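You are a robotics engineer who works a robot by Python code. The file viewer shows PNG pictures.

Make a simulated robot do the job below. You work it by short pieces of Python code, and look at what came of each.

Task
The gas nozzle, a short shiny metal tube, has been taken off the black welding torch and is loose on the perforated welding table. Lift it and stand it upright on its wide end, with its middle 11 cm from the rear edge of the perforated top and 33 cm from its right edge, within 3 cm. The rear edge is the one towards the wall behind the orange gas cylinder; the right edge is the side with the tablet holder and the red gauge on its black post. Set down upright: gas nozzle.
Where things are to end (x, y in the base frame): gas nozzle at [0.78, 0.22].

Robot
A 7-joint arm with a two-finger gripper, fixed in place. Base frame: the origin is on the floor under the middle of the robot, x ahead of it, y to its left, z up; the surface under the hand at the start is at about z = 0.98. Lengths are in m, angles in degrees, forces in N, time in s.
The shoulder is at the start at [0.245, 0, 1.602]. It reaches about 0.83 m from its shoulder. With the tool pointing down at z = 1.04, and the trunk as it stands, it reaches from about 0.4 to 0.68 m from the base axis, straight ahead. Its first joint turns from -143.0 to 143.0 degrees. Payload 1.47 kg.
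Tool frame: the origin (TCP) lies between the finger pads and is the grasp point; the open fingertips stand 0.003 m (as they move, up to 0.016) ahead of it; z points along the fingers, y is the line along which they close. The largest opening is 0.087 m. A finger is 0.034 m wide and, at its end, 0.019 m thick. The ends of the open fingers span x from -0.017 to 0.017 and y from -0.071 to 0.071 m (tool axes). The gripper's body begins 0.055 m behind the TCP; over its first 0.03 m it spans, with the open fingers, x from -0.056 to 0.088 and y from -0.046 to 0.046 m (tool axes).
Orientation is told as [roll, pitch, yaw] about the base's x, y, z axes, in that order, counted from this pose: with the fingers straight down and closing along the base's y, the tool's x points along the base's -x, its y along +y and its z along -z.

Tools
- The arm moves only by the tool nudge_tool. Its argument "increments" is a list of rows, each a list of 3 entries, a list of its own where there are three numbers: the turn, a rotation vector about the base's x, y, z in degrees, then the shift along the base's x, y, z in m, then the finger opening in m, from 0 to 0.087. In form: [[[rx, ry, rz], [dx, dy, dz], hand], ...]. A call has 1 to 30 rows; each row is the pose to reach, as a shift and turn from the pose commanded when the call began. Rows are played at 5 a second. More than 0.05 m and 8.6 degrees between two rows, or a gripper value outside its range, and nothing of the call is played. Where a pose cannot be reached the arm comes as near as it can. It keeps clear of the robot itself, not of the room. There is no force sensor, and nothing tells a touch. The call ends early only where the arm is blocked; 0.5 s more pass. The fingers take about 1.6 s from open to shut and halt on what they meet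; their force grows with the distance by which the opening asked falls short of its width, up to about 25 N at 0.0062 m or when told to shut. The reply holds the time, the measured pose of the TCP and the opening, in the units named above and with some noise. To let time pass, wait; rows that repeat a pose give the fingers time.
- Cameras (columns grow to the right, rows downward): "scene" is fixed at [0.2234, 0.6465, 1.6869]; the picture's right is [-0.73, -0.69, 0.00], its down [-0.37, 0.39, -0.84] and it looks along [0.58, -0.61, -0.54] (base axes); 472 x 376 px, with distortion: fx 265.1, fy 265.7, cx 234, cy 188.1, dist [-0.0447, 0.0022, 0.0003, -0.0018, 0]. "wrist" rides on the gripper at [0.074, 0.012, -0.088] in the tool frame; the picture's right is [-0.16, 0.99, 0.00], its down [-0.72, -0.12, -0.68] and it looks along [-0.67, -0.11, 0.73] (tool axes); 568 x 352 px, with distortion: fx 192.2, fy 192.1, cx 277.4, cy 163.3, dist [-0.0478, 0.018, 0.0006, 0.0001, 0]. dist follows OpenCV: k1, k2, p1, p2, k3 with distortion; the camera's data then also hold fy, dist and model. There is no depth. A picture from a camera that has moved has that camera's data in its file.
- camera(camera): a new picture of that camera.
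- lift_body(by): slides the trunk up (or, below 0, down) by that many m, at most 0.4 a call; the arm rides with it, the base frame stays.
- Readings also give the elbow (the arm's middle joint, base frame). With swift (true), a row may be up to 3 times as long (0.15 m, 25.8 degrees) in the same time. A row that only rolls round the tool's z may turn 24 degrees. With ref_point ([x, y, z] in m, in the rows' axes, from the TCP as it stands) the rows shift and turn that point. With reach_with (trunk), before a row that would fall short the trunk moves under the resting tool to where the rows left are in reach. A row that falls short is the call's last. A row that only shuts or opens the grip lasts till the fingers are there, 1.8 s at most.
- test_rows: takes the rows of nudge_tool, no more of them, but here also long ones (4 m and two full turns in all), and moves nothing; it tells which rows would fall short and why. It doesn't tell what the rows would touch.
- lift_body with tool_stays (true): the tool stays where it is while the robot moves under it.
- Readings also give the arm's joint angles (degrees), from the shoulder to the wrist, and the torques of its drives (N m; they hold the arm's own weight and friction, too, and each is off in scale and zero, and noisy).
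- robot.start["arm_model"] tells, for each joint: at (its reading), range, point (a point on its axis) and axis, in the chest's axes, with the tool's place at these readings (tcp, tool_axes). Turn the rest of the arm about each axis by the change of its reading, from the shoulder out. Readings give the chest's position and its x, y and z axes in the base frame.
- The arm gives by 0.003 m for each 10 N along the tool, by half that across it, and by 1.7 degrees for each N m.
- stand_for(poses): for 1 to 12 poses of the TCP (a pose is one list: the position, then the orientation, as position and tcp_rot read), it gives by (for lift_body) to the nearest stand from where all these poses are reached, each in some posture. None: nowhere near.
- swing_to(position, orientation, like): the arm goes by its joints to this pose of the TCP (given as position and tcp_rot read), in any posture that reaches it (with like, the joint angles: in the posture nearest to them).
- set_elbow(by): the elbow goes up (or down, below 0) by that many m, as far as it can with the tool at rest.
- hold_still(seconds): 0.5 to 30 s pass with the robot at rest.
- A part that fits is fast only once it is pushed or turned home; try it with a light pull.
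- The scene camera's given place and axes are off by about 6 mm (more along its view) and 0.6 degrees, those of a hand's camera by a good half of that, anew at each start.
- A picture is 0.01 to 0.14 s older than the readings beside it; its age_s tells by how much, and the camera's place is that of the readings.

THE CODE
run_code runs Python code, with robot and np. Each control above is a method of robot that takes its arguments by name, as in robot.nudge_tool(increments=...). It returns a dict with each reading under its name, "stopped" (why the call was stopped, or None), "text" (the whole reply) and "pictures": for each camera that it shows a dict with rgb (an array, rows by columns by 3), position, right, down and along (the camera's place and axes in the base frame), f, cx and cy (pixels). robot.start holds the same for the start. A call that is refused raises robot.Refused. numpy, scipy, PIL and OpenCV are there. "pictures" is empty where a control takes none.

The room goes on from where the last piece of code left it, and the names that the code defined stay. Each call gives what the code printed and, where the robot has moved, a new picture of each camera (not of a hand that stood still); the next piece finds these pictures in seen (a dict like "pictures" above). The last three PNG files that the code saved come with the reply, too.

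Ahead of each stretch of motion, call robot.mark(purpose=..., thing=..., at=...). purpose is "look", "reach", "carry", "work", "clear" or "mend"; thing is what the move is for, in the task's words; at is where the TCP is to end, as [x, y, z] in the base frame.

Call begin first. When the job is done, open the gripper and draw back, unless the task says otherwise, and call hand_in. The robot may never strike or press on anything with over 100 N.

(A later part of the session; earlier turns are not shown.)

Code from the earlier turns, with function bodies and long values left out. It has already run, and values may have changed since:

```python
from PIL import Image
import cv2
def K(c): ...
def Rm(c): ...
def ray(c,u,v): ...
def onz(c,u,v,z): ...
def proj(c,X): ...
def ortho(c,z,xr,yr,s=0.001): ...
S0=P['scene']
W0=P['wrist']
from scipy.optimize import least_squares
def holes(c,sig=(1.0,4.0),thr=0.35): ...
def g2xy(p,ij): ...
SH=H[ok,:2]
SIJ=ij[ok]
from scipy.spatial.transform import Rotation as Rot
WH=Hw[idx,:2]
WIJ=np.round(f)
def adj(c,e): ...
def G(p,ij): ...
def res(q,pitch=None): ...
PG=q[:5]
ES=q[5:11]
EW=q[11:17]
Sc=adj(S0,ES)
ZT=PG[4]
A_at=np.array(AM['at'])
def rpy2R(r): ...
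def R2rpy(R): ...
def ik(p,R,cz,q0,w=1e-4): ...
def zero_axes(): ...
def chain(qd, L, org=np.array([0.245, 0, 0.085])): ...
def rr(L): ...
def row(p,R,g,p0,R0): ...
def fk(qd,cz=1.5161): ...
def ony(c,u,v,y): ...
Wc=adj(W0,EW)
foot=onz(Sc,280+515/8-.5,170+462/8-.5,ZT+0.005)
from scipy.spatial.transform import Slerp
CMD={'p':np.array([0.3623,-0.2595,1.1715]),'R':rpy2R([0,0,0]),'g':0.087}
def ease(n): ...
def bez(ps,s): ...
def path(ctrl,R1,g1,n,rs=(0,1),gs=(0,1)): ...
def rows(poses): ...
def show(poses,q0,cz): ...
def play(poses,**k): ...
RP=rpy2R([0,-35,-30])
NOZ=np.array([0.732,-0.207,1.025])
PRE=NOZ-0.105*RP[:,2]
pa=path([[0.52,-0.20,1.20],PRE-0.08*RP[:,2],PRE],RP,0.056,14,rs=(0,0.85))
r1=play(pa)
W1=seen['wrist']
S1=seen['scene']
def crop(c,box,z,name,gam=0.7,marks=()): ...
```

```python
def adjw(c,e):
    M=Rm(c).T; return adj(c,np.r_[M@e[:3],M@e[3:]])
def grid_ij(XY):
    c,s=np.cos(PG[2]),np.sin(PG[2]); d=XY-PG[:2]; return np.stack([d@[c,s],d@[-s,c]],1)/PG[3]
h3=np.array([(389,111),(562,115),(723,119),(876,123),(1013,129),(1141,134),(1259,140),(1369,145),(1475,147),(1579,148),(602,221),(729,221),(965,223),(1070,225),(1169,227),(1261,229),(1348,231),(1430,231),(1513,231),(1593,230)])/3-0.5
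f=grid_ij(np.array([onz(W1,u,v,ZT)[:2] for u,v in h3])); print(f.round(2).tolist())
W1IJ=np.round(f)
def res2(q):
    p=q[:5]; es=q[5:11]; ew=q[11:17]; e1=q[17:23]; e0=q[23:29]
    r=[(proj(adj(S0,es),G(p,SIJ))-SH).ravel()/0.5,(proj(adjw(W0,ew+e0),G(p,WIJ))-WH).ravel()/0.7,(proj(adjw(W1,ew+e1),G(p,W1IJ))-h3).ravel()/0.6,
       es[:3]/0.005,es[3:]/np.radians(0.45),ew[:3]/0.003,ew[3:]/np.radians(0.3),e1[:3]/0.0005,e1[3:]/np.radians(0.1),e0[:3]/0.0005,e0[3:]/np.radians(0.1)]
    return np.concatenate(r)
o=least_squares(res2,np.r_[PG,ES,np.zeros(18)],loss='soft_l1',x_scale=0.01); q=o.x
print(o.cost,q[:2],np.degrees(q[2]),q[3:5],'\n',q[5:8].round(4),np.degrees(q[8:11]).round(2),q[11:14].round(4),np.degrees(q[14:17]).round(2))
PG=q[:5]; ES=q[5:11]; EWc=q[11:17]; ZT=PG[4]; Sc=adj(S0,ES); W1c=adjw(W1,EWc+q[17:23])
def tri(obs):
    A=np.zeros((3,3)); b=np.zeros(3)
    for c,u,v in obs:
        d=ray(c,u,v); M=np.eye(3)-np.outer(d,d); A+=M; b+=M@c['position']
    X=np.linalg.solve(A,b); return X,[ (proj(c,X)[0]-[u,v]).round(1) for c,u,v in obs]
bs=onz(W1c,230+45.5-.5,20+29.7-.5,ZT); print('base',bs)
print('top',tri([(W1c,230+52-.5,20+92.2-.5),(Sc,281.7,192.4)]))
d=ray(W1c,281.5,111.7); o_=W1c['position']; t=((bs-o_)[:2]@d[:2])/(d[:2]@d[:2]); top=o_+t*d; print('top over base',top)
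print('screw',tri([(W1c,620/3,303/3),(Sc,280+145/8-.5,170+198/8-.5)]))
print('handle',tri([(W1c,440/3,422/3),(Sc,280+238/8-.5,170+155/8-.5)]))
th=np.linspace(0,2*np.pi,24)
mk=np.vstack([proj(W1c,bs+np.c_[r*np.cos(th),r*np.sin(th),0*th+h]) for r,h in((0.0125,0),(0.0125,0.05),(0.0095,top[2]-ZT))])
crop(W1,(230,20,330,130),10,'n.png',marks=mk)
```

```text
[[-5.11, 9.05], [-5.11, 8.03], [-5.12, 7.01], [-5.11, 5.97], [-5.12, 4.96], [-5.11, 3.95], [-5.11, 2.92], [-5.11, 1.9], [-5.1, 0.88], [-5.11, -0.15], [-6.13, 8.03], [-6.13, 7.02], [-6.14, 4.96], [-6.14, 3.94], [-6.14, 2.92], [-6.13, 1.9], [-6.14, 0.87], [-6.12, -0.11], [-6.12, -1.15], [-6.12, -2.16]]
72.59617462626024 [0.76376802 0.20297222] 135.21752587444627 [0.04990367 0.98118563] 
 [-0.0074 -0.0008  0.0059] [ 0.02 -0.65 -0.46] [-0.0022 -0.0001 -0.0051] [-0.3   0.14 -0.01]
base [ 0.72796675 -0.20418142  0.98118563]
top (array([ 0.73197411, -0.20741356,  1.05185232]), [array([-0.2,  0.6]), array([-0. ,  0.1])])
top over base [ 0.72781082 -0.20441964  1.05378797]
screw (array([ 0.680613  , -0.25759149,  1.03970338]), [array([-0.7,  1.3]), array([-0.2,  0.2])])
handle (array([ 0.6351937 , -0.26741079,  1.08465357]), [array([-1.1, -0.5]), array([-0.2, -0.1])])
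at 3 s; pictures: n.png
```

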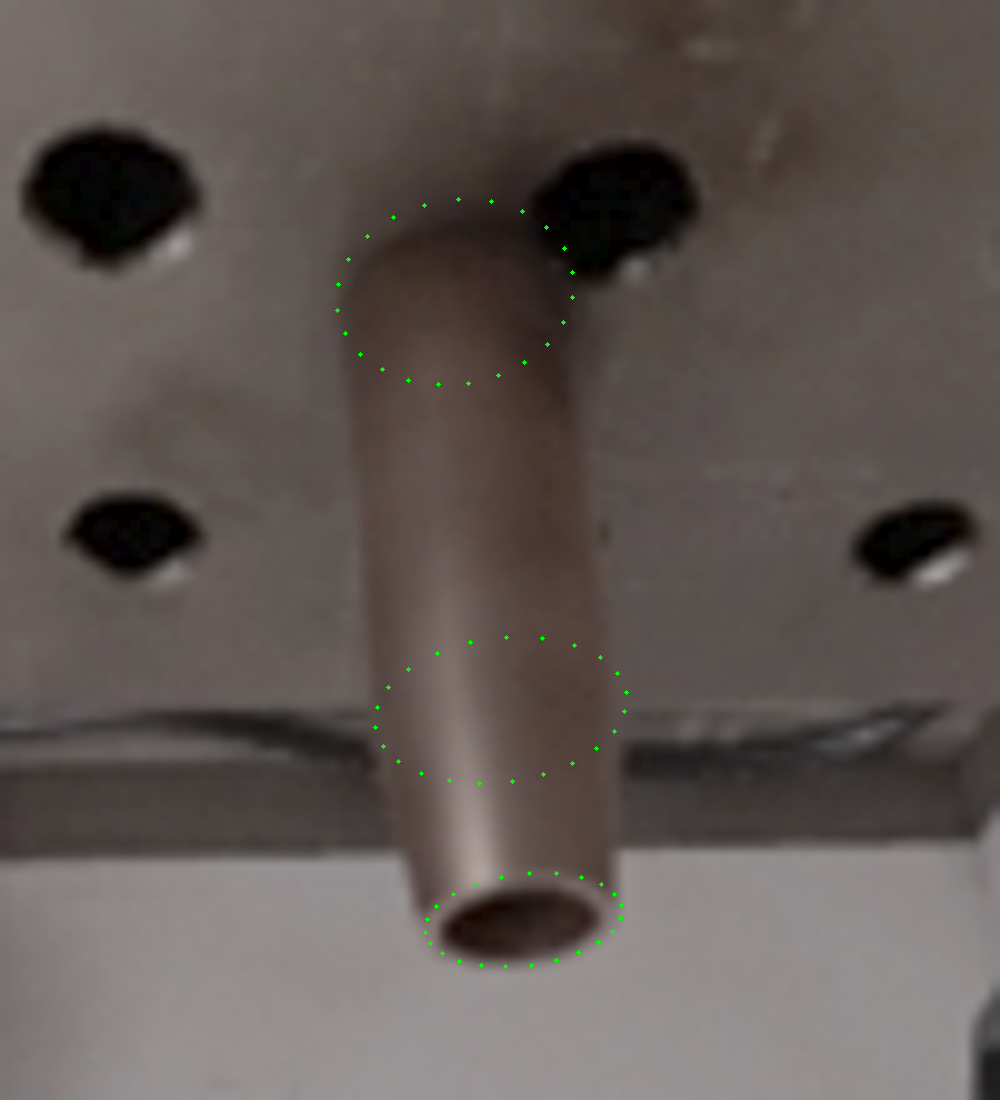

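```python
NOZ=np.array([0.7297,-0.2054,1.017])
pb=path([NOZ-0.06*RP[:,2],NOZ],RP,0.046,8,gs=(0,0.4))
show(pb,r1['joint angles'],1.5173)
t=robot.test_rows(increments=rows(pb))['text']; print(t)
if t.startswith('every'):
    robot.mark(purpose='reach',thing='gas nozzle',at=[float(x) for x in NOZ])
    r2=play(pb)
```

```text
[ 0.682 -0.178  1.107] [  0. -35. -30.] 0.055 step 0.004 0.0 cam [ 0.592 -0.126  1.102] [ -9.   5.  26.  20.  32. -24.  33.] 0.0 low [ 0.41 -0.11  1.27]
[ 0.686 -0.181  1.097] [  0. -35. -30.] 0.052 step 0.012 0.0 cam [ 0.597 -0.129  1.091] [-10.   6.  25.  19.  30. -23.  31.] 0.0 low [ 0.42 -0.11  1.27]
[ 0.694 -0.185  1.081] [  0. -35. -30.] 0.048 step 0.018 0.0 cam [ 0.604 -0.133  1.076] [-11.   7.  23.  17.  27. -21.  27.] 0.0 low [ 0.43 -0.1   1.26]
[ 0.703 -0.19   1.063] [  0. -35. -30.] 0.046 step 0.021 0.0 cam [ 0.614 -0.138  1.058] [-10.   9.  20.  14.  23. -19.  22.] 0.0 low [ 0.54 -0.11  1.26]
[ 0.713 -0.196  1.045] [  0. -35. -30.] 0.046 step 0.021 0.0 cam [ 0.623 -0.144  1.04 ] [ -7.  11.  17.  11.  18. -16.  17.] 0.0 low [ 0.55 -0.11  1.24]
[ 0.722 -0.201  1.03 ] [  0. -35. -30.] 0.046 step 0.018 0.0 cam [ 0.632 -0.149  1.025] [ -2.  14.  13.   7.  13. -13.  13.] 0.0 low [ 0.56 -0.12  1.23]
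[ 0.728 -0.204  1.02 ] [  0. -35. -30.] 0.046 step 0.012 0.0 cam [ 0.638 -0.152  1.015] [  4.  16.   9.   4.   7. -11.  11.] 0.0 low [ 0.57 -0.12  1.23]
[ 0.73  -0.205  1.017] [  0. -35. -30.] 0.046 step 0.004 0.0 cam [ 0.64  -0.154  1.012] [ 7. 17.  7.  3.  3. -9. 12.] 0.0 low [ 0.58 -0.12  1.23]
every row is in reach
t: 5.4
position: [0.7304, -0.2057, 1.0171]
tcp_rot: [-0.3, -34.8, -29.8]
finger_gap: 0.0478
joint angles: [4.5, 19.3, 9.1, -1.1, 5.5, -6.9, 8.3]
joint torques: [0.1, 10.83, 1.33, 3.08, 0.14, 0.57, -0.09]
elbow: [0.5128, -0.088, 1.2865]
joints allow a turn about the tool's z of: [160.0, -220.0]
trunk travel left (down, up): [-0.892, 0.348]
chest position: [0.0011, 0.0001, 1.5171]
chest axes: [[1.0, 0.0001, 0.0], [-0.0001, 1.0, 0.0], [0.0, 0.0, 1.0]]
at 5 s; pictures: scene, wrist
```

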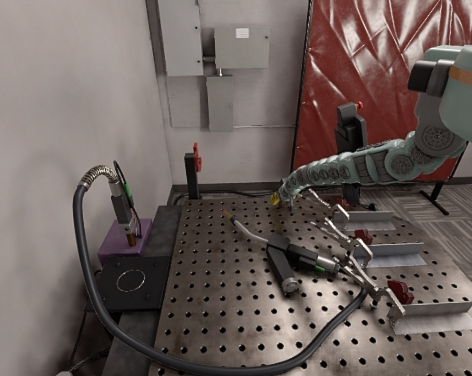

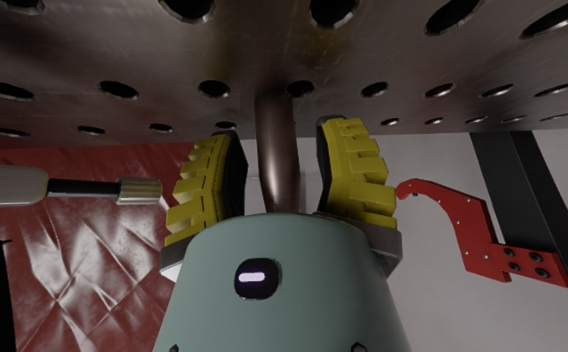

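```python
W2=seen['wrist']; W2c=adjw(W2,EWc)
b0=np.array([0.7297,-0.2054,ZT])
mk=np.vstack([proj(W2c,b0+np.c_[r*np.cos(th),r*np.sin(th),0*th+h]) for r,h in((0.012,0),(0.012,0.05))])
Rt=rpy2R(r2['tcp_rot']); pt=np.array(r2['position'])
pad=np.array([pt+Rt@np.array([x,y,z]) for x in(-0.017,0.017) for y in(-0.0239,0.0239) for z in (-0.02,-0.01,0,0.012)]+[pt])
mk=np.vstack([mk,proj(W2c,pad)])
crop(W2,(190,70,370,230),7,'n.png',marks=mk)
```

```text
at 5 s; pictures: n.png
```

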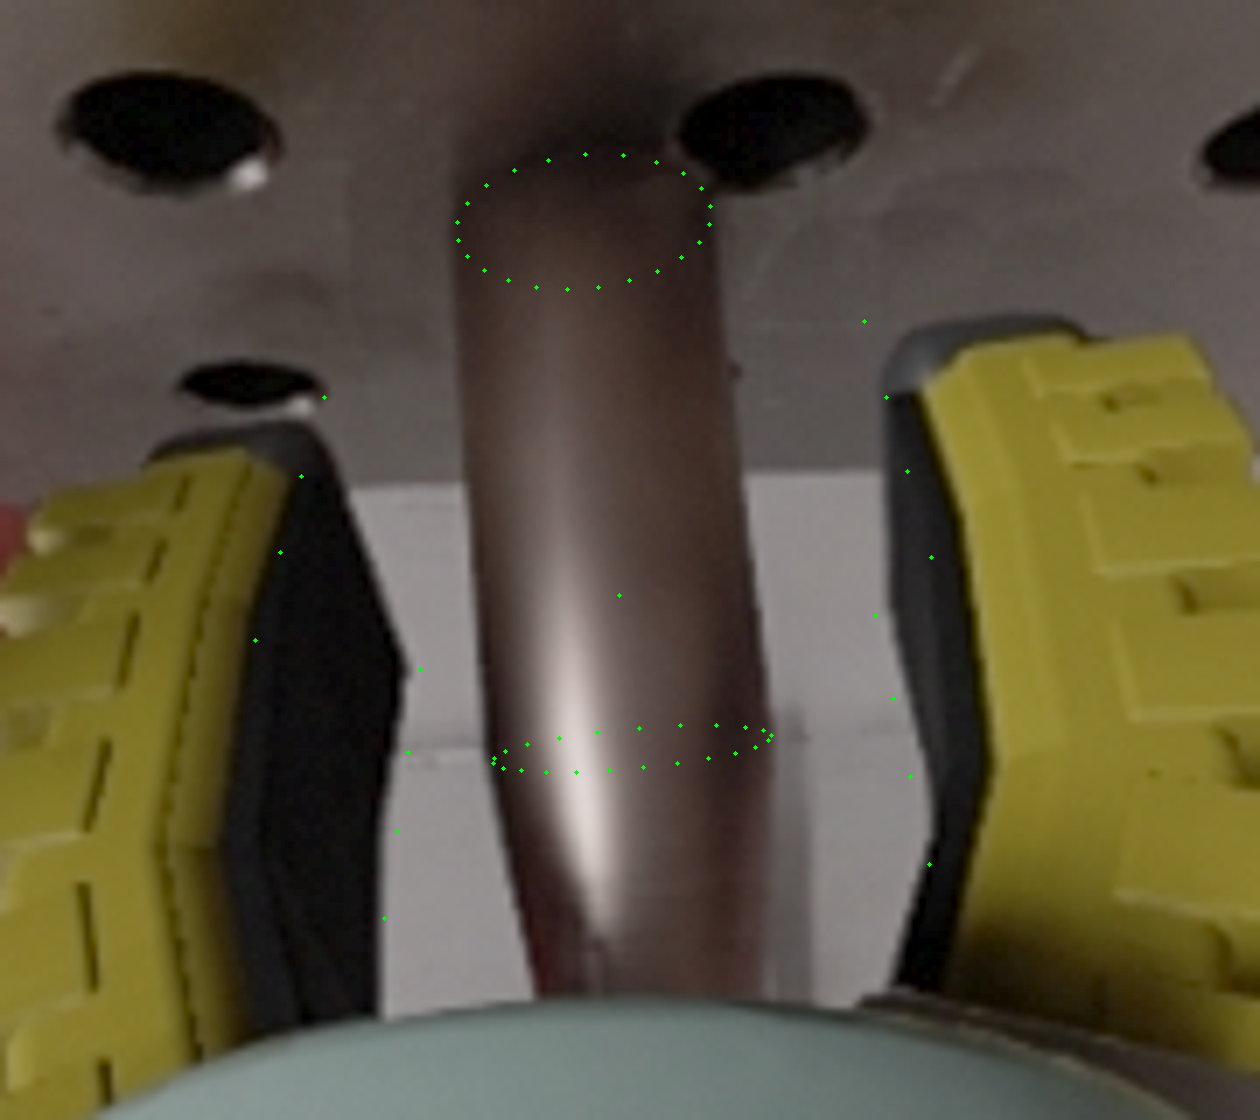

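```python
robot.mark(purpose='reach',thing='gas nozzle',at=[float(x) for x in NOZ])
r3=play([(NOZ,RP,0.012),(NOZ,RP,0.012)])
o=ortho(Sc,ZT,(-0.3,0.7),(-0.7,0.5)).copy()
for x in np.arange(-0.2,0.7,0.1):
    r=int(round((0.7-x)*1000)); cv2.line(o,(0,r),(20,r),(0,255,0),1); cv2.putText(o,'%.1f'%x,(22,r+4),0,0.5,(0,255,0))
for y in np.arange(-0.6,0.5,0.1):
    r=int(round((0.5-y)*1000)); cv2.line(o,(r,0),(r,20),(0,255,0),1); cv2.putText(o,'%.1f'%y,(r-12,34),0,0.5,(0,255,0))
Image.fromarray(o).save('o.png')
```

```text
t: 6.6
position: [0.7319, -0.2065, 1.019]
tcp_rot: [-0.3, -35.0, -29.8]
finger_gap: 0.0203
joint angles: [3.9, 19.4, 9.3, -1.1, 6.0, -6.9, 8.1]
joint torques: [-0.86, 7.94, 0.41, 0.17, 0.19, -0.31, -0.05]
elbow: [0.5116, -0.0881, 1.2865]
joints allow a turn about the tool's z of: [160.0, -220.0]
trunk travel left (down, up): [-0.892, 0.348]
chest position: [0.0012, 0.0, 1.5172]
chest axes: [[1.0, 0.0, 0.0004], [0.0, 1.0, -0.0002], [-0.0004, 0.0002, 1.0]]
at 7 s; pictures: scene, wrist, o.png
```

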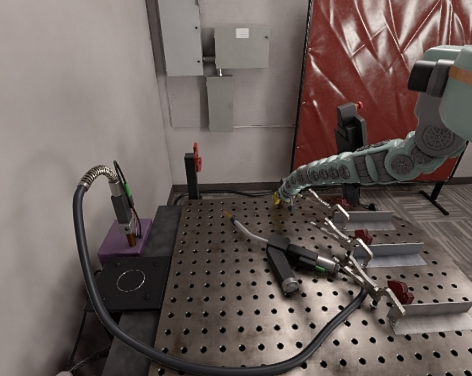

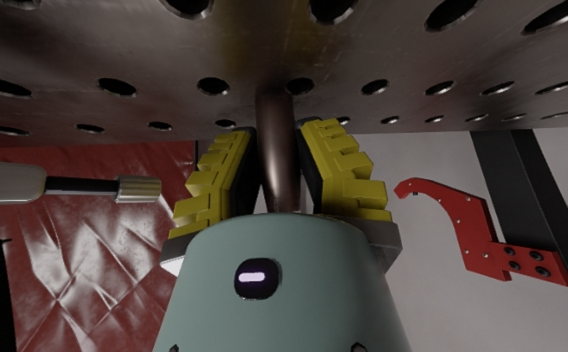

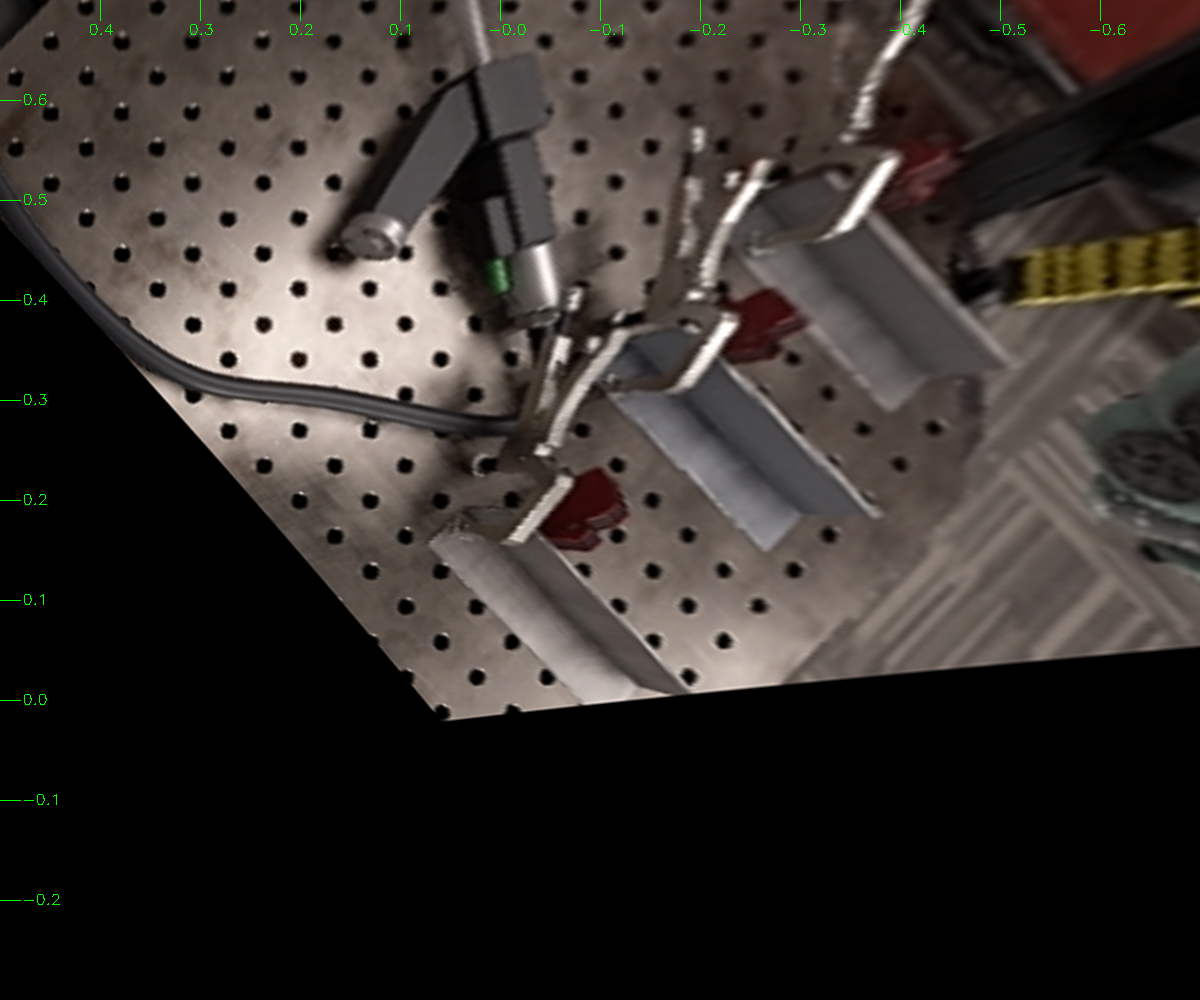

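```python
W3=seen['wrist']
TG=np.array([0.7768,0.2252,1.017]); RQ=rpy2R([0,-35,20])
pc=path([NOZ+[0,0,0.14],[0.76,-0.08,1.17],TG+[0,0,0.135]],RQ,0.012,18,rs=(0.15,1))
show(pc,r3['joint angles'],1.5172)
t=robot.test_rows(increments=rows(pc))['text']; print(t)
print(ik(TG,RQ,1.5172-0.11,np.array([-30,19,5,7,6,-18,-2.])))
if t.startswith('every'):
    robot.mark(purpose='carry',thing='gas nozzle',at=[float(x) for x in TG])
    r4=play(pc)
```

```text
[ 0.73  -0.205  1.021] [  0. -35. -30.] 0.012 step 0.004 0.0 cam [ 0.64  -0.154  1.015] [-1. 19. 12. -1. 13. -7.  4.] 0.0 low [ 0.58 -0.12  1.24]
[ 0.73  -0.205  1.032] [  0. -35. -30.] 0.012 step 0.012 0.0 cam [ 0.64  -0.153  1.027] [-9. 18. 17. -0. 21. -8. -1.] 0.0 low [ 0.58 -0.12  1.24]
[ 0.73  -0.202  1.051] [  0. -35. -30.] 0.012 step 0.019 0.0 cam [ 0.641 -0.151  1.046] [-19.  18.  22.  -0.  29. -10.  -3.] 0.0 low [ 0.58 -0.11  1.26]
[ 0.732 -0.195  1.075] [  0. -35. -30.] 0.012 step 0.026 0.0 cam [ 0.642 -0.143  1.07 ] [-30.  18.  28.  -1.  35. -11.  -5.] 0.0 low [ 0.58 -0.1   1.28]
[ 0.735 -0.179  1.102] [  0. -35. -28.] 0.012 step 0.031 1.7 cam [ 0.644 -0.13   1.097] [-41.  18.  33.  -1.  39. -12.  -8.] 0.0 low [ 0.58 -0.09  1.31]
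[ 0.74  -0.151  1.125] [ -0. -35. -24.] 0.012 step 0.036 4.2 cam [ 0.645 -0.109  1.12 ] [-39.  28.  36.  -8.  26.  -7. -28.] 0.0001 low [ 0.59 -0.07  1.34]
[ 0.746 -0.115  1.141] [  0. -35. -19.] 0.012 step 0.040 4.6 cam [ 0.648 -0.08   1.135] [-34.  35.  36. -14.  -8.  -2. -15.] 0.0001 low [ 0.59 -0.06  1.36]
[ 0.751 -0.073  1.15 ] [  0. -35. -15.] 0.012 step 0.043 5.0 cam [ 0.651 -0.047  1.145] [-34.  37.  36. -16. -64.  -2.  35.] 0.0005 low [ 0.6  -0.04  1.37]
[ 0.756 -0.029  1.156] [  0. -35.  -9.] 0.012 step 0.044 5.1 cam [ 0.654 -0.012  1.15 ] [-40.  37.  36. -15. -52.  -2.  23.] 0.0028 low [ 0.6  -0.    1.38]
[0.761 0.015 1.158] [  0. -35.  -4.] 0.012 step 0.044 5.1 cam [0.658 0.023 1.152] [-45.  37.  36. -15. -44.  -2.  15.] 0.0012 low [0.6  0.03 1.38]
[0.765 0.058 1.158] [  0. -35.   1.] 0.012 step 0.043 5.0 cam [0.661 0.056 1.153] [-47.  37.  33. -15. -43.  -2.  16.] 0.0 low [0.6  0.05 1.38]
[0.768 0.098 1.158] [  0. -35.   5.] 0.012 step 0.040 4.6 cam [0.665 0.088 1.152] [-45.  36.  29. -16. -39.  -2.  17.] 0.0 low [0.61 0.08 1.38]
[0.771 0.134 1.157] [  0. -35.   9.] 0.012 step 0.036 4.2 cam [0.669 0.117 1.151] [-42.  35.  22. -16. -34.  -2.  18.] 0.0 low [0.61 0.11 1.38]
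[0.773 0.166 1.155] [  0. -35.  13.] 0.012 step 0.032 3.6 cam [0.672 0.142 1.15 ] [-36.  35.  15. -16. -26.  -2.  16.] 0.0 low [0.62 0.13 1.38]
[0.775 0.191 1.154] [  0. -35.  16.] 0.012 step 0.026 2.9 cam [0.675 0.162 1.148] [-32.  34.   9. -15. -16.  -2.  12.] 0.0 low [0.62 0.14 1.38]
[0.776 0.21  1.153] [  0. -35.  18.] 0.012 step 0.019 2.2 cam [0.678 0.177 1.147] [-30.  33.   6. -14. -10.  -3.   9.] 0.0 low [0.62 0.16 1.37]
[0.777 0.221 1.152] [  0. -35.  20.] 0.012 step 0.012 1.3 cam [0.679 0.187 1.147] [-29.  33.   5. -13.  -7.  -4.   7.] 0.0 low [0.62 0.16 1.37]
[0.777 0.225 1.152] [  0. -35.  20.] 0.012 step 0.004 0.4 cam [0.679 0.19  1.147] [-29.  33.   4. -12.  -7.  -4.   7.] 0.0 low [0.62 0.17 1.37]
every row is in reach
(array([-32.52944582,  18.8463325 ,   5.84648511,   8.23924848,
         4.49945871, -18.35521575,   3.33368919]), np.float64(2.6290220574459763e-08))
t: 10.7
position: [0.7745, 0.2248, 1.1493]
tcp_rot: [0.2, -34.9, 19.7]
finger_gap: 0.0183
joint angles: [-43.7, 18.9, 13.6, 8.7, 13.5, -19.7, 2.1]
joint torques: [-0.28, 12.58, 2.24, 4.98, 0.18, 0.96, -0.01]
elbow: [0.5099, 0.1276, 1.3316]
joints allow a turn about the tool's z of: [180.0, -170.0]
trunk travel left (down, up): [-0.892, 0.348]
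chest position: [0.0006, 0.0, 1.5184]
chest axes: [[1.0, 0.0, -0.0001], [0.0, 1.0, -0.0001], [0.0001, 0.0001, 1.0]]
at 11 s; pictures: scene, wrist
```

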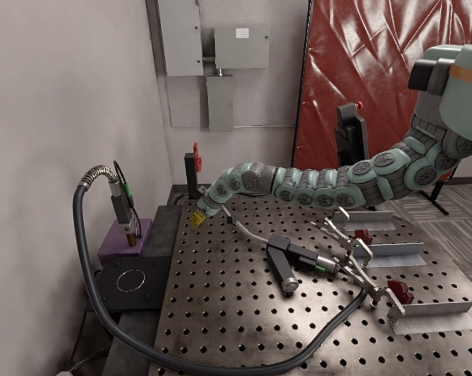

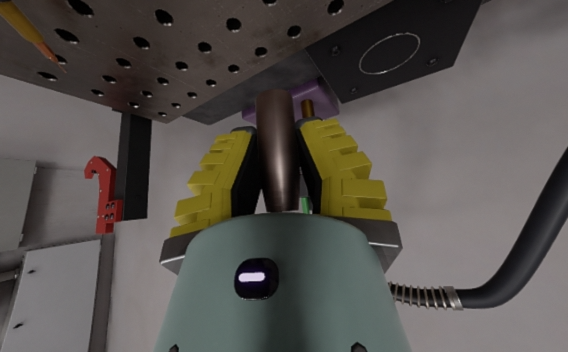

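```python
W4=seen['wrist']; S4=seen['scene']
crop(W3,(220,70,340,230),6,'a.png',gam=0.55); crop(W4,(220,70,340,230),6,'b.png',gam=0.55); crop(W2,(220,70,340,230),6,'c.png',gam=0.55)
Image.fromarray(np.hstack([np.array(Image.open(n)) for n in('c.png','a.png','b.png')])).save('n.png')
import os
for n in('a.png','b.png','c.png'): os.remove(n)
crop(S4,(160,170,260,270),10,'s.png')
```

```text
at 11 s; pictures: s.png
```

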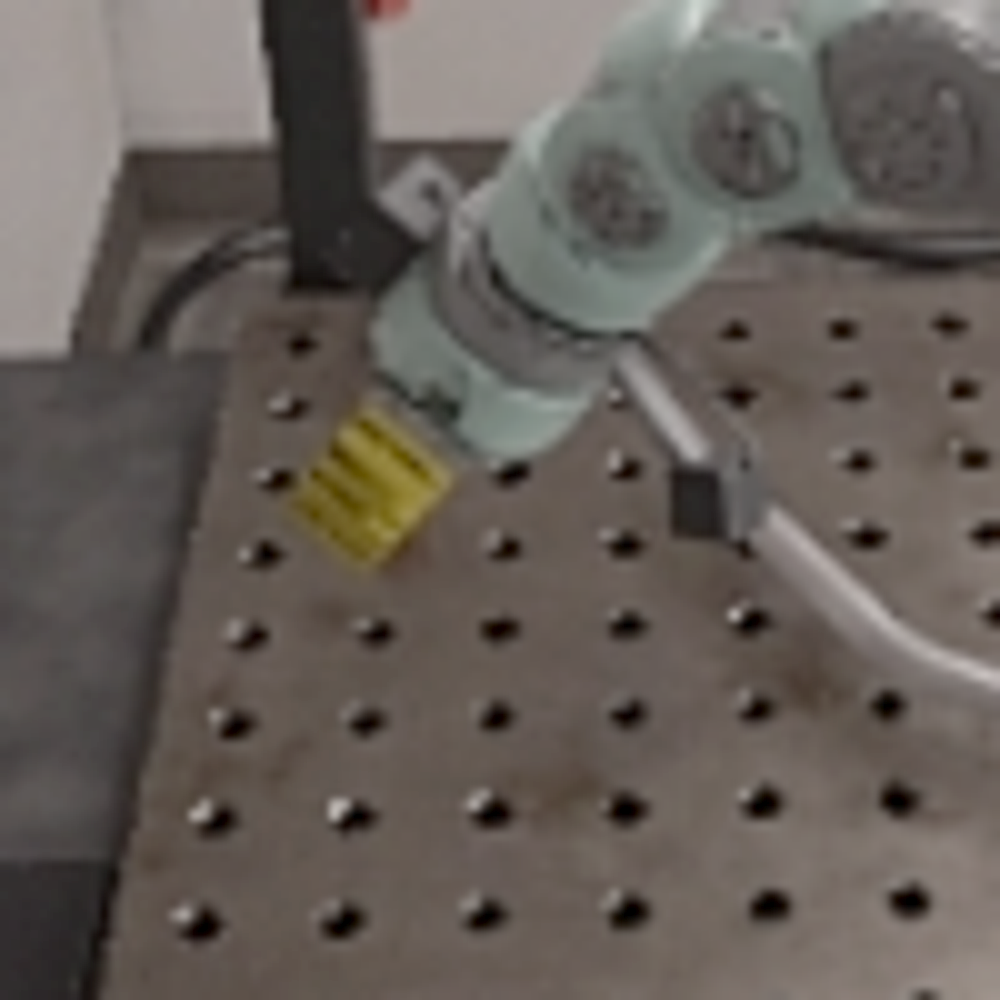

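```python
def cr(c,box,z,gam=0.55):
    im=np.array(Image.fromarray(c['rgb']).crop(box).resize(((box[2]-box[0])*z,(box[3]-box[1])*z),Image.BICUBIC))
    return np.clip(255*(im/255.)**gam,0,255).astype(np.uint8)
Image.fromarray(np.hstack([cr(c,(235,70,320,230),6) for c in(W2,W3,W4)])).save('cmp.png')
```

```text
at 11 s; pictures: cmp.png
```

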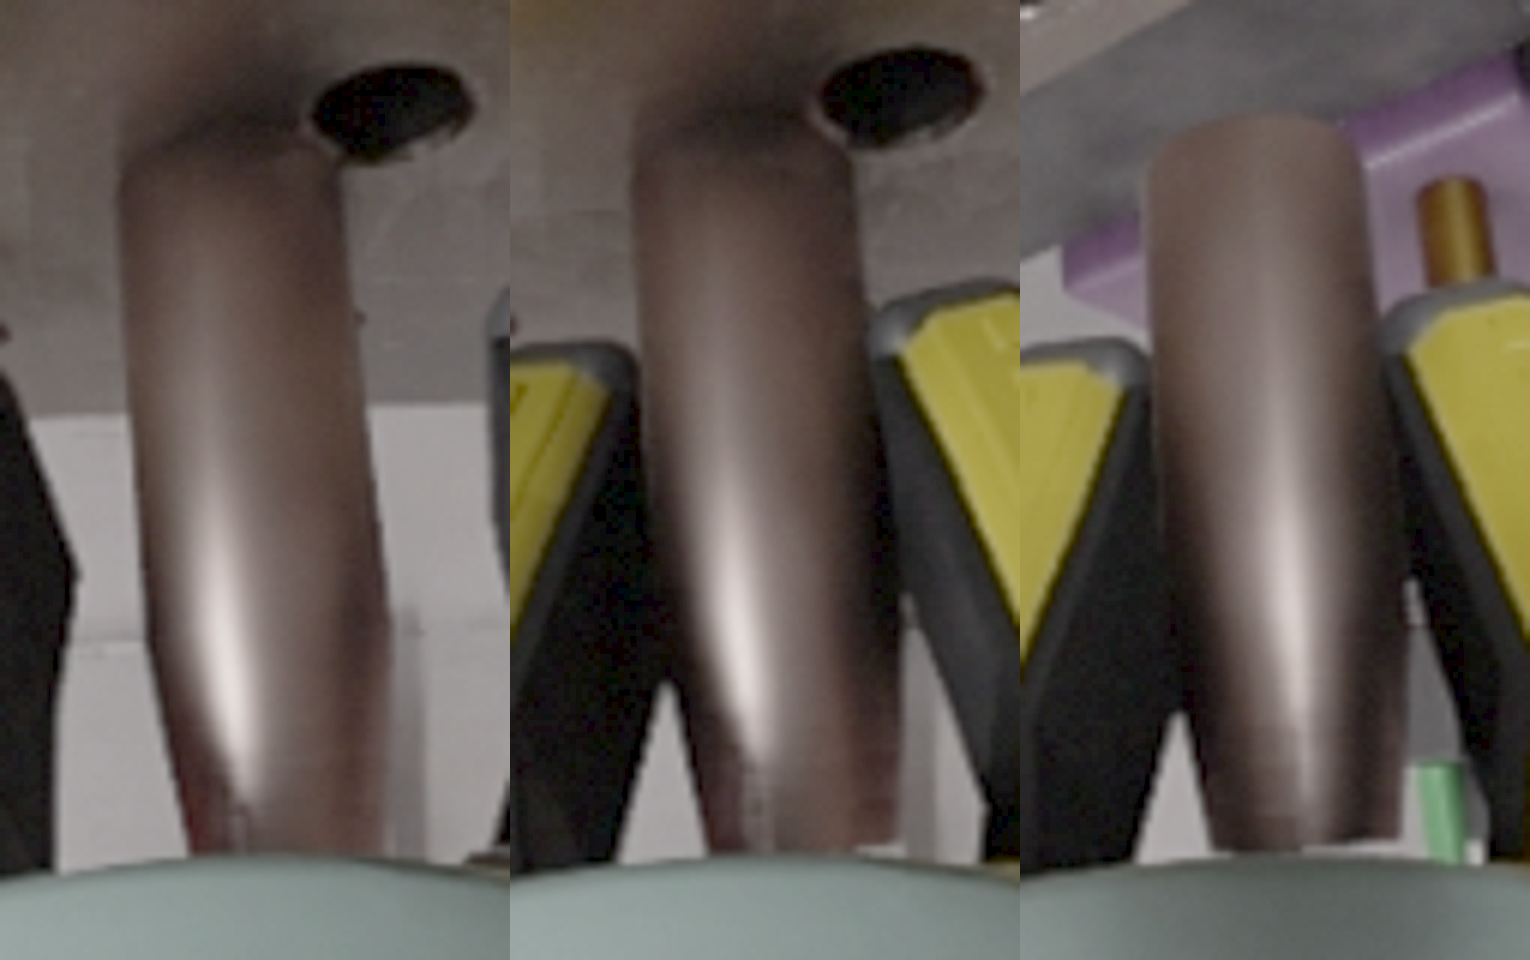

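```python
robot.mark(purpose='carry',thing='gas nozzle',at=[float(x) for x in TG])
r5=robot.lift_body(by=-0.11); print(r5['text'])
CMD['p']=CMD['p']+[0,0,-0.11]
```

```text
t: 13.2
position: [0.7756, 0.2254, 1.0406]
tcp_rot: [0.1, -34.9, 20.1]
finger_gap: 0.0183
joint angles: [-47.6, 19.2, 16.1, 7.7, 16.5, -19.2, 0.2]
joint torques: [-0.38, 12.39, 2.54, 4.74, 0.1, 0.89, -0.05]
elbow: [0.5077, 0.1281, 1.2293]
trunk travel left (down, up): [-0.782, 0.458]
chest position: [-0.0002, 0.0007, 1.4069]
chest axes: [[1.0, 0.0, -0.0001], [0.0, 1.0, 0.0], [0.0001, 0.0, 1.0]]
at 13 s; pictures: scene, wrist
```

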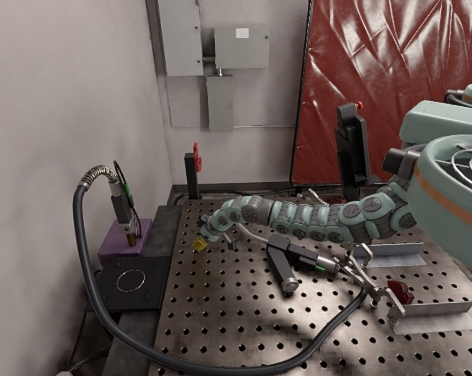

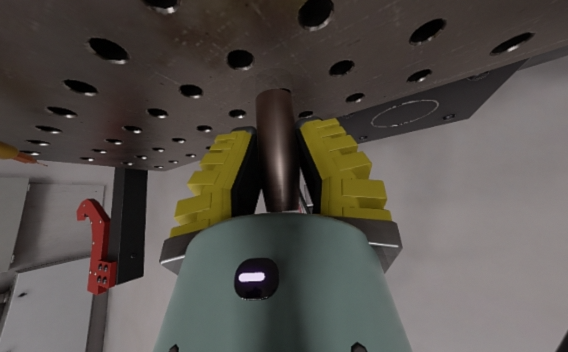

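```python
W5=seen['wrist']
def local(c,name):
    cc=adjw(c,EWc); H=holes(c,(0.8,10),0.5)
    H=H[(H[:,2]>=15)&(H[:,2]<900)&(H[:,3]<45)&(H[:,4]<32)&(H[:,1]>8)&(H[:,1]<150)]
    f=grid_ij(np.array([onz(cc,u,v,ZT)[:2] for u,v in H[:,:2]])); ij=np.round(f); ok=np.abs(f-ij).max(1)<0.25
    ok&=np.linalg.norm(G(PG,ij)-cc['position'],axis=1)<0.3
    H=H[ok]; ij=ij[ok]
    o=least_squares(lambda d:(proj(cc,G(PG,ij)+d)-H[:,:2]).ravel(),np.zeros(3),loss='soft_l1',f_scale=0.7,x_scale=0.01)
    print(name,len(H),'grid shift',o.x.round(4),'res',np.median(np.abs(o.fun)).round(2)); return cc,o.x,H
for c,n in((W2,'W2'),(W3,'W3'),(W4,'W4'),(W5,'W5')): cc,dd,H=local(c,n)
mk=np.vstack([H[:,:2],proj(cc,np.array([0.7768,0.2252,ZT+dd[2]])+np.c_[0.012*np.cos(th),0.012*np.sin(th),0*th])])
crop(W5,(60,0,540,200),3,'w5.png',marks=mk)
print(grid_ij(np.array([[0.7768,0.2252]])-dd[:2]))
```

```text
W2 15 grid shift [ 0.0003 -0.0006 -0.0014] res 0.63
W3 17 grid shift [ 0.0009 -0.0021 -0.0013] res 1.24
W4 5 grid shift [ 0.0025 -0.0016 -0.0009] res 0.11
W5 19 grid shift [ 0.0016 -0.0013 -0.0004] res 0.31
[[ 0.17063902 -0.49621192]]
at 13 s; pictures: w5.png
```

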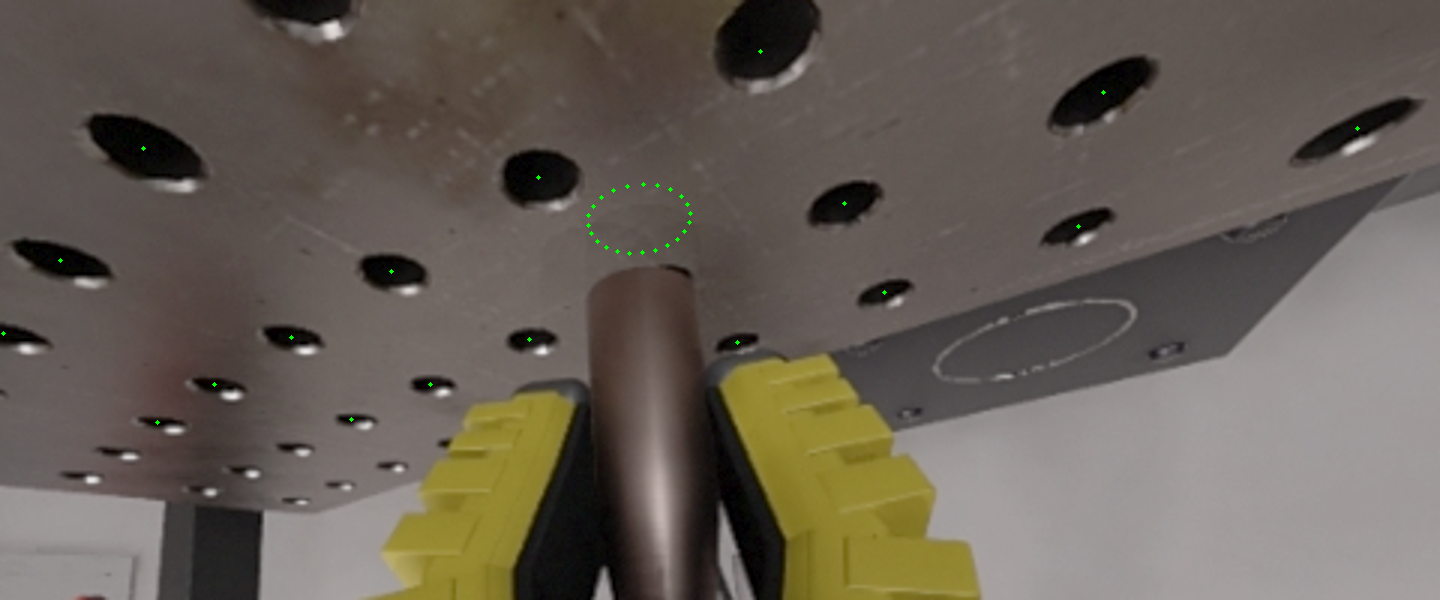

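```python
TG=np.array([0.7775,0.2258,1.0188])
pd=path([TG],RQ,0.012,7)
robot.mark(purpose='carry',thing='gas nozzle',at=[float(x) for x in TG])
r6=play(pd)
```

```text
t: 15.3
position: [0.776, 0.2263, 1.019]
tcp_rot: [0.1, -35.3, 20.2]
finger_gap: 0.0153
joint angles: [-46.8, 20.0, 14.8, 5.4, 15.0, -16.6, -1.1]
joint torques: [-0.29, 6.78, 1.13, -0.03, 0.04, -0.24, -0.07]
elbow: [0.5091, 0.1336, 1.2216]
joints allow a turn about the tool's z of: [180.0, -200.0]
trunk travel left (down, up): [-0.782, 0.458]
chest position: [0.0, 0.0007, 1.4069]
chest axes: [[1.0, 0.0, 0.0004], [0.0, 1.0, 0.0], [-0.0004, 0.0, 1.0]]
at 15 s; pictures: scene, wrist
```

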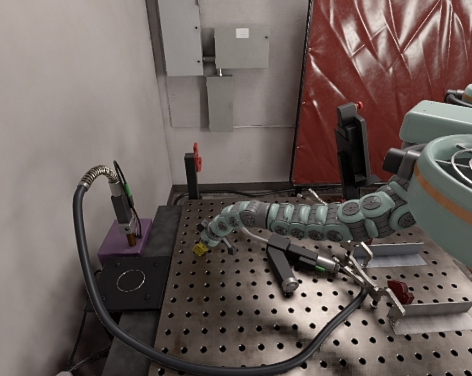

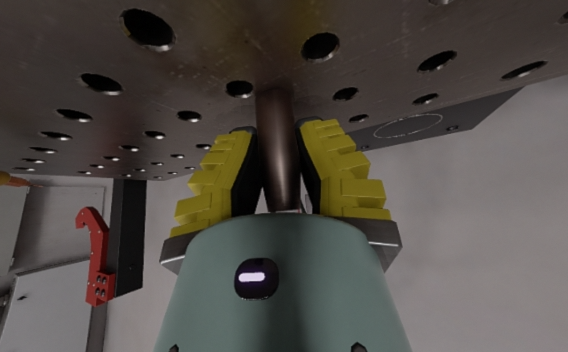

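```python
W6=seen['wrist']
BACK=TG-0.10*RQ[:,2]+[0,0,0.03]
robot.mark(purpose='clear',thing='gas nozzle',at=[float(x) for x in BACK])
r7=play([(TG,RQ,0.028),(TG,RQ,0.055)])
W7=robot.camera(camera='wrist')['pictures']['wrist']
Image.fromarray(np.hstack([cr(c,(225,70,330,230),5) for c in(W2,W6,W7)])).save('cmp2.png')
```

```text
t: 16.3
position: [0.7745, 0.2267, 1.0181]
tcp_rot: [0.0, -35.3, 20.2]
finger_gap: 0.0566
joint angles: [-46.8, 19.9, 14.8, 5.3, 14.9, -16.5, -1.0]
joint torques: [-0.4, 11.63, 2.1, 3.93, 0.12, 0.65, -0.03]
elbow: [0.5091, 0.1318, 1.2207]
joints allow a turn about the tool's z of: [180.0, -200.0]
trunk travel left (down, up): [-0.782, 0.458]
chest position: [-0.0002, 0.0007, 1.4068]
chest axes: [[1.0, 0.0, 0.0], [0.0, 1.0, 0.0], [0.0, 0.0, 1.0]]
at 16 s; pictures: scene, wrist, cmp2.png
```

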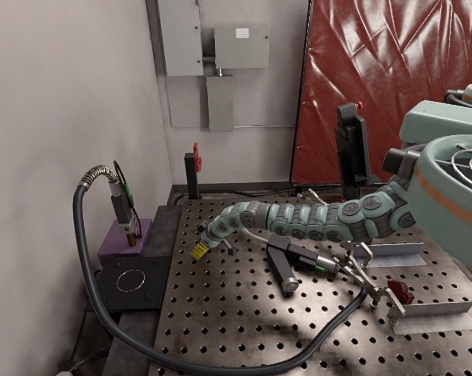

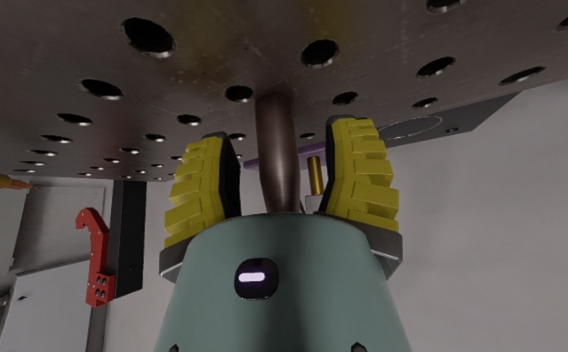

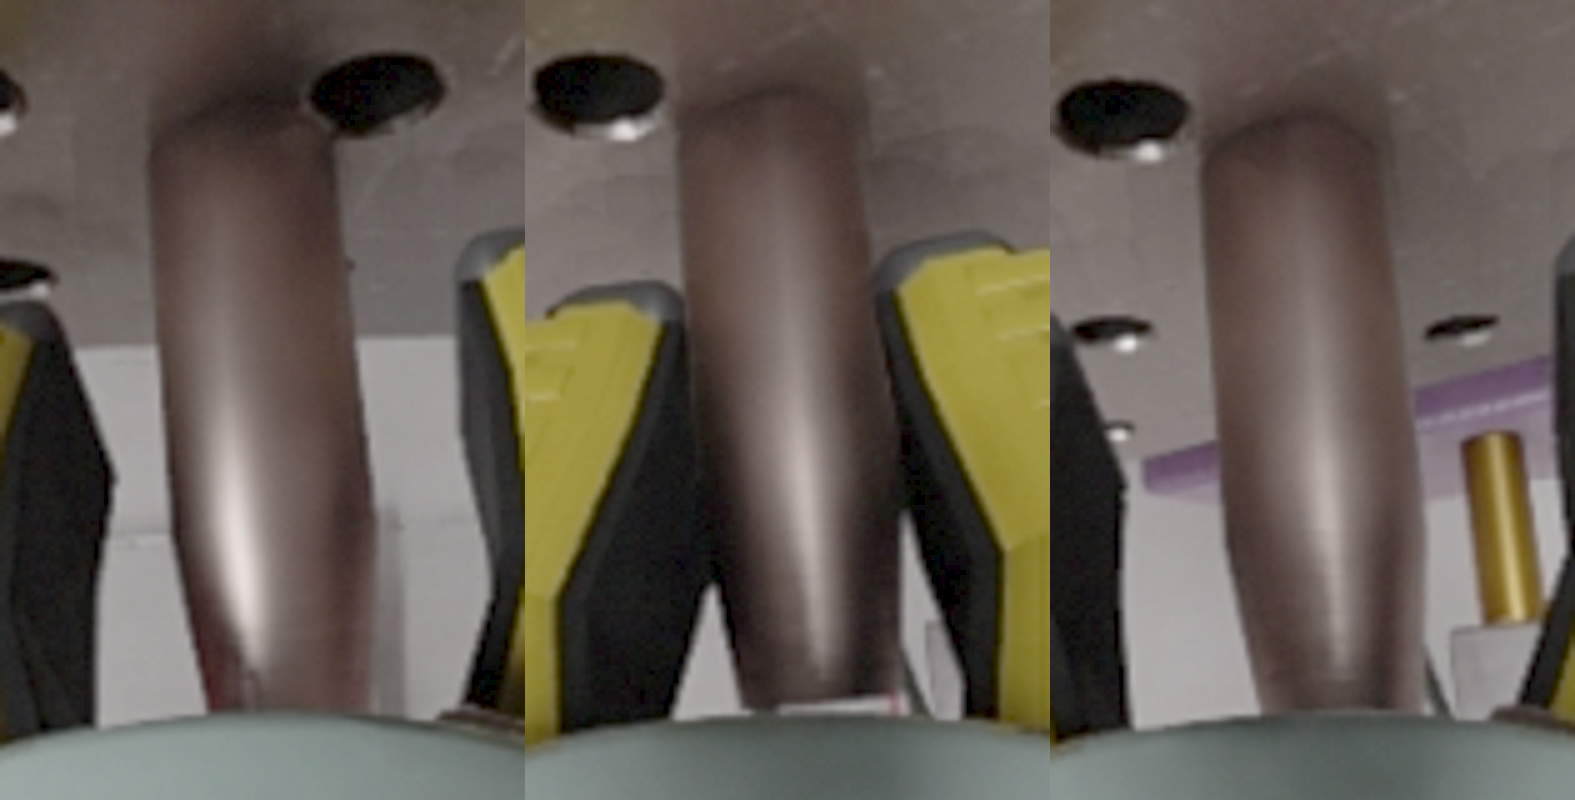

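```python
BACK=TG-0.08*RQ[:,2]+[0,0,0.06]
pe=path([TG-0.06*RQ[:,2],BACK],RQ,0.087,8,gs=(0,0.8))
show(pe,r7['joint angles'],1.4068)
t=robot.test_rows(increments=rows(pe))['text']; print(t)
if t.startswith('every'):
    robot.mark(purpose='clear',thing='gas nozzle',at=[float(x) for x in BACK])
    r8=play(pe)
```

```text
[0.775 0.225 1.023] [  0. -35.  20.] 0.057 step 0.005 0.0 cam [0.677 0.189 1.018] [-48.  20.  16.   6.  17. -17.  -1.] 0.0 low [0.6  0.16 1.22]
[0.768 0.222 1.035] [  0. -35.  20.] 0.061 step 0.015 0.0 cam [0.67  0.187 1.03 ] [-54.  18.  20.   8.  22. -19.   0.] 0.0 low [0.5  0.12 1.22]
[0.758 0.219 1.055] [  0. -35.  20.] 0.067 step 0.022 0.0 cam [0.661 0.183 1.05 ] [-59.  16.  25.  10.  28. -21.   3.] 0.0 low [0.45 0.1  1.22]
[0.749 0.215 1.079] [  0. -35.  20.] 0.075 step 0.026 0.0 cam [0.652 0.18  1.073] [-63.  15.  29.  12.  34. -24.   7.] 0.0 low [0.45 0.09 1.23]
[0.742 0.213 1.104] [  0. -35.  20.] 0.083 step 0.026 0.0 cam [0.645 0.177 1.098] [-65.  14.  32.  13.  39. -26.   9.] 0.0 low [0.4  0.07 1.23]
[0.738 0.211 1.125] [  0. -35.  20.] 0.087 step 0.022 0.0 cam [0.64  0.176 1.119] [-66.  14.  35.  14.  43. -27.  11.] 0.0 low [0.4  0.07 1.24]
[0.735 0.21  1.139] [  0. -35.  20.] 0.087 step 0.015 0.0 cam [0.638 0.175 1.134] [-66.  14.  36.  15.  44. -28.  11.] 0.0 low [0.4  0.06 1.24]
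[0.734 0.21  1.144] [  0. -35.  20.] 0.087 step 0.005 0.0 cam [0.637 0.175 1.139] [-66.  14.  36.  15.  45. -28.  12.] 0.0 low [0.4  0.06 1.25]
every row is in reach
t: 18.4
position: [0.731, 0.2091, 1.1408]
tcp_rot: [-0.1, -34.9, 20.1]
finger_gap: 0.087
joint angles: [-41.8, 15.0, 19.1, 21.2, 25.2, -32.3, 13.1]
joint torques: [-0.28, 11.05, 2.14, 2.56, -0.15, 0.63, -0.01]
elbow: [0.4974, 0.0843, 1.2415]
joints allow a turn about the tool's z of: [170.0, -180.0]
trunk travel left (down, up): [-0.782, 0.458]
chest position: [-0.0002, 0.0007, 1.4068]
chest axes: [[1.0, 0.0, 0.0], [0.0, 1.0, 0.0], [0.0, 0.0, 1.0]]
at 18 s; pictures: scene, wrist
```

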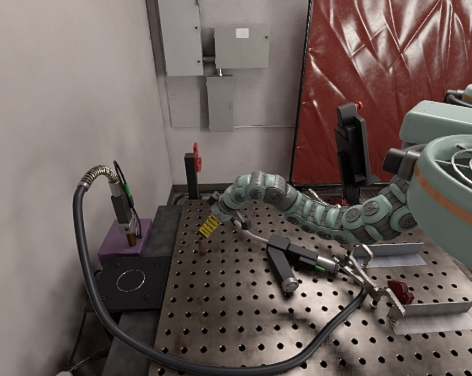

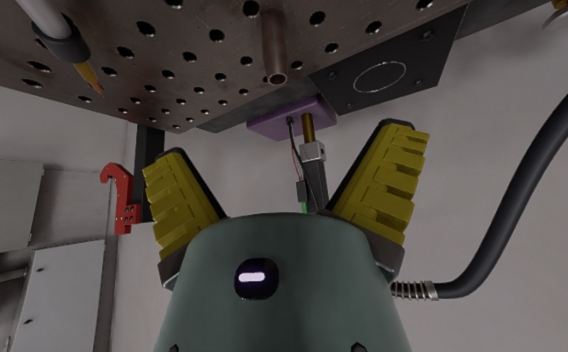

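```python
W8=seen['wrist']; S8=seen['scene']; W8c=adjw(W8,EWc)
tp=onz(W8c,277.3,78.7,ZT+0.072); print('top centre',tp)
cn=onz(W8c,176,133,ZT); 
e_r=np.array([np.cos(PG[2]),np.sin(PG[2])]); e_f=np.array([-e_r[1],e_r[0]])
rear=[onz(Sc,u,v,ZT)[:2] for u,v in((181.5,210),(176,235),(168,268))]; right=[onz(Sc,u,v,ZT)[:2] for u,v in((215,199),(245,198.3),(270,197.5))]
print('from rear',[round(float((tp[:2]-x)@e_f),3) for x in rear],'from right',[round(float((tp[:2]-x)@e_r),3) for x in right])
mk=np.vstack([proj(W8c,np.r_[tp[:2],ZT]+np.c_[r*np.cos(th),r*np.sin(th),0*th+h]) for r,h in((0.012,0),(0.0095,0.072))])
crop(W8,(220,0,340,110),8,'fin_w.png',marks=mk)
Image.fromarray(np.hstack([cr(c,(170,170,472,350),3,0.8) for c in(S0,S8)])).save('fin_s.png')
```

```text
top centre [0.77424527 0.22496896 1.05318563]
from rear [0.109, 0.11, 0.114] from right [0.342, 0.341, 0.341]
at 18 s; pictures: fin_w.png, fin_s.png
```

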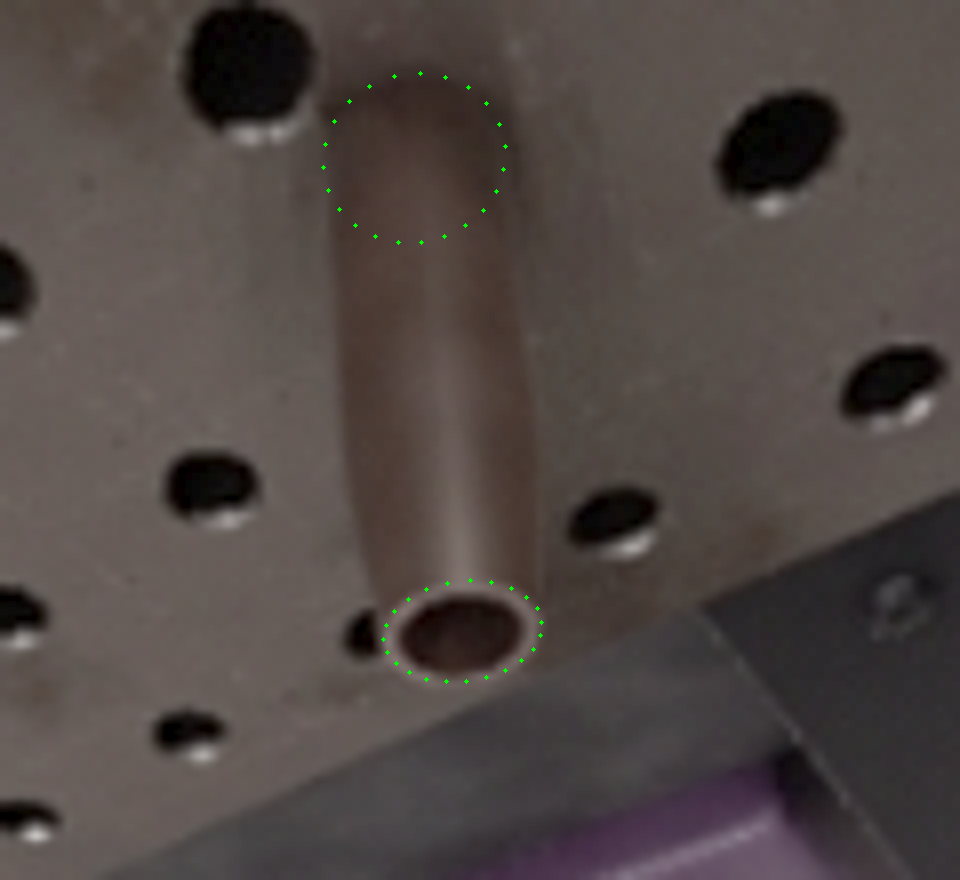

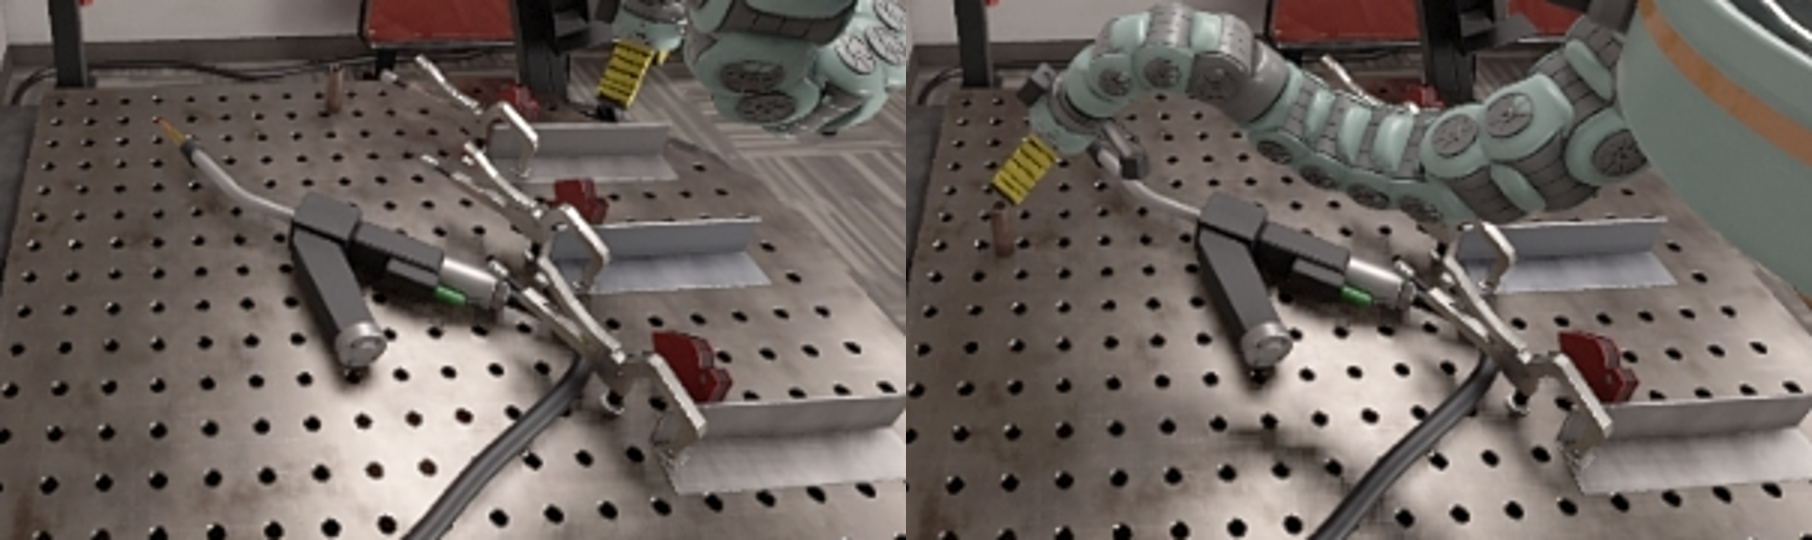

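Request:
hand_in()

```text
Handed in.
```

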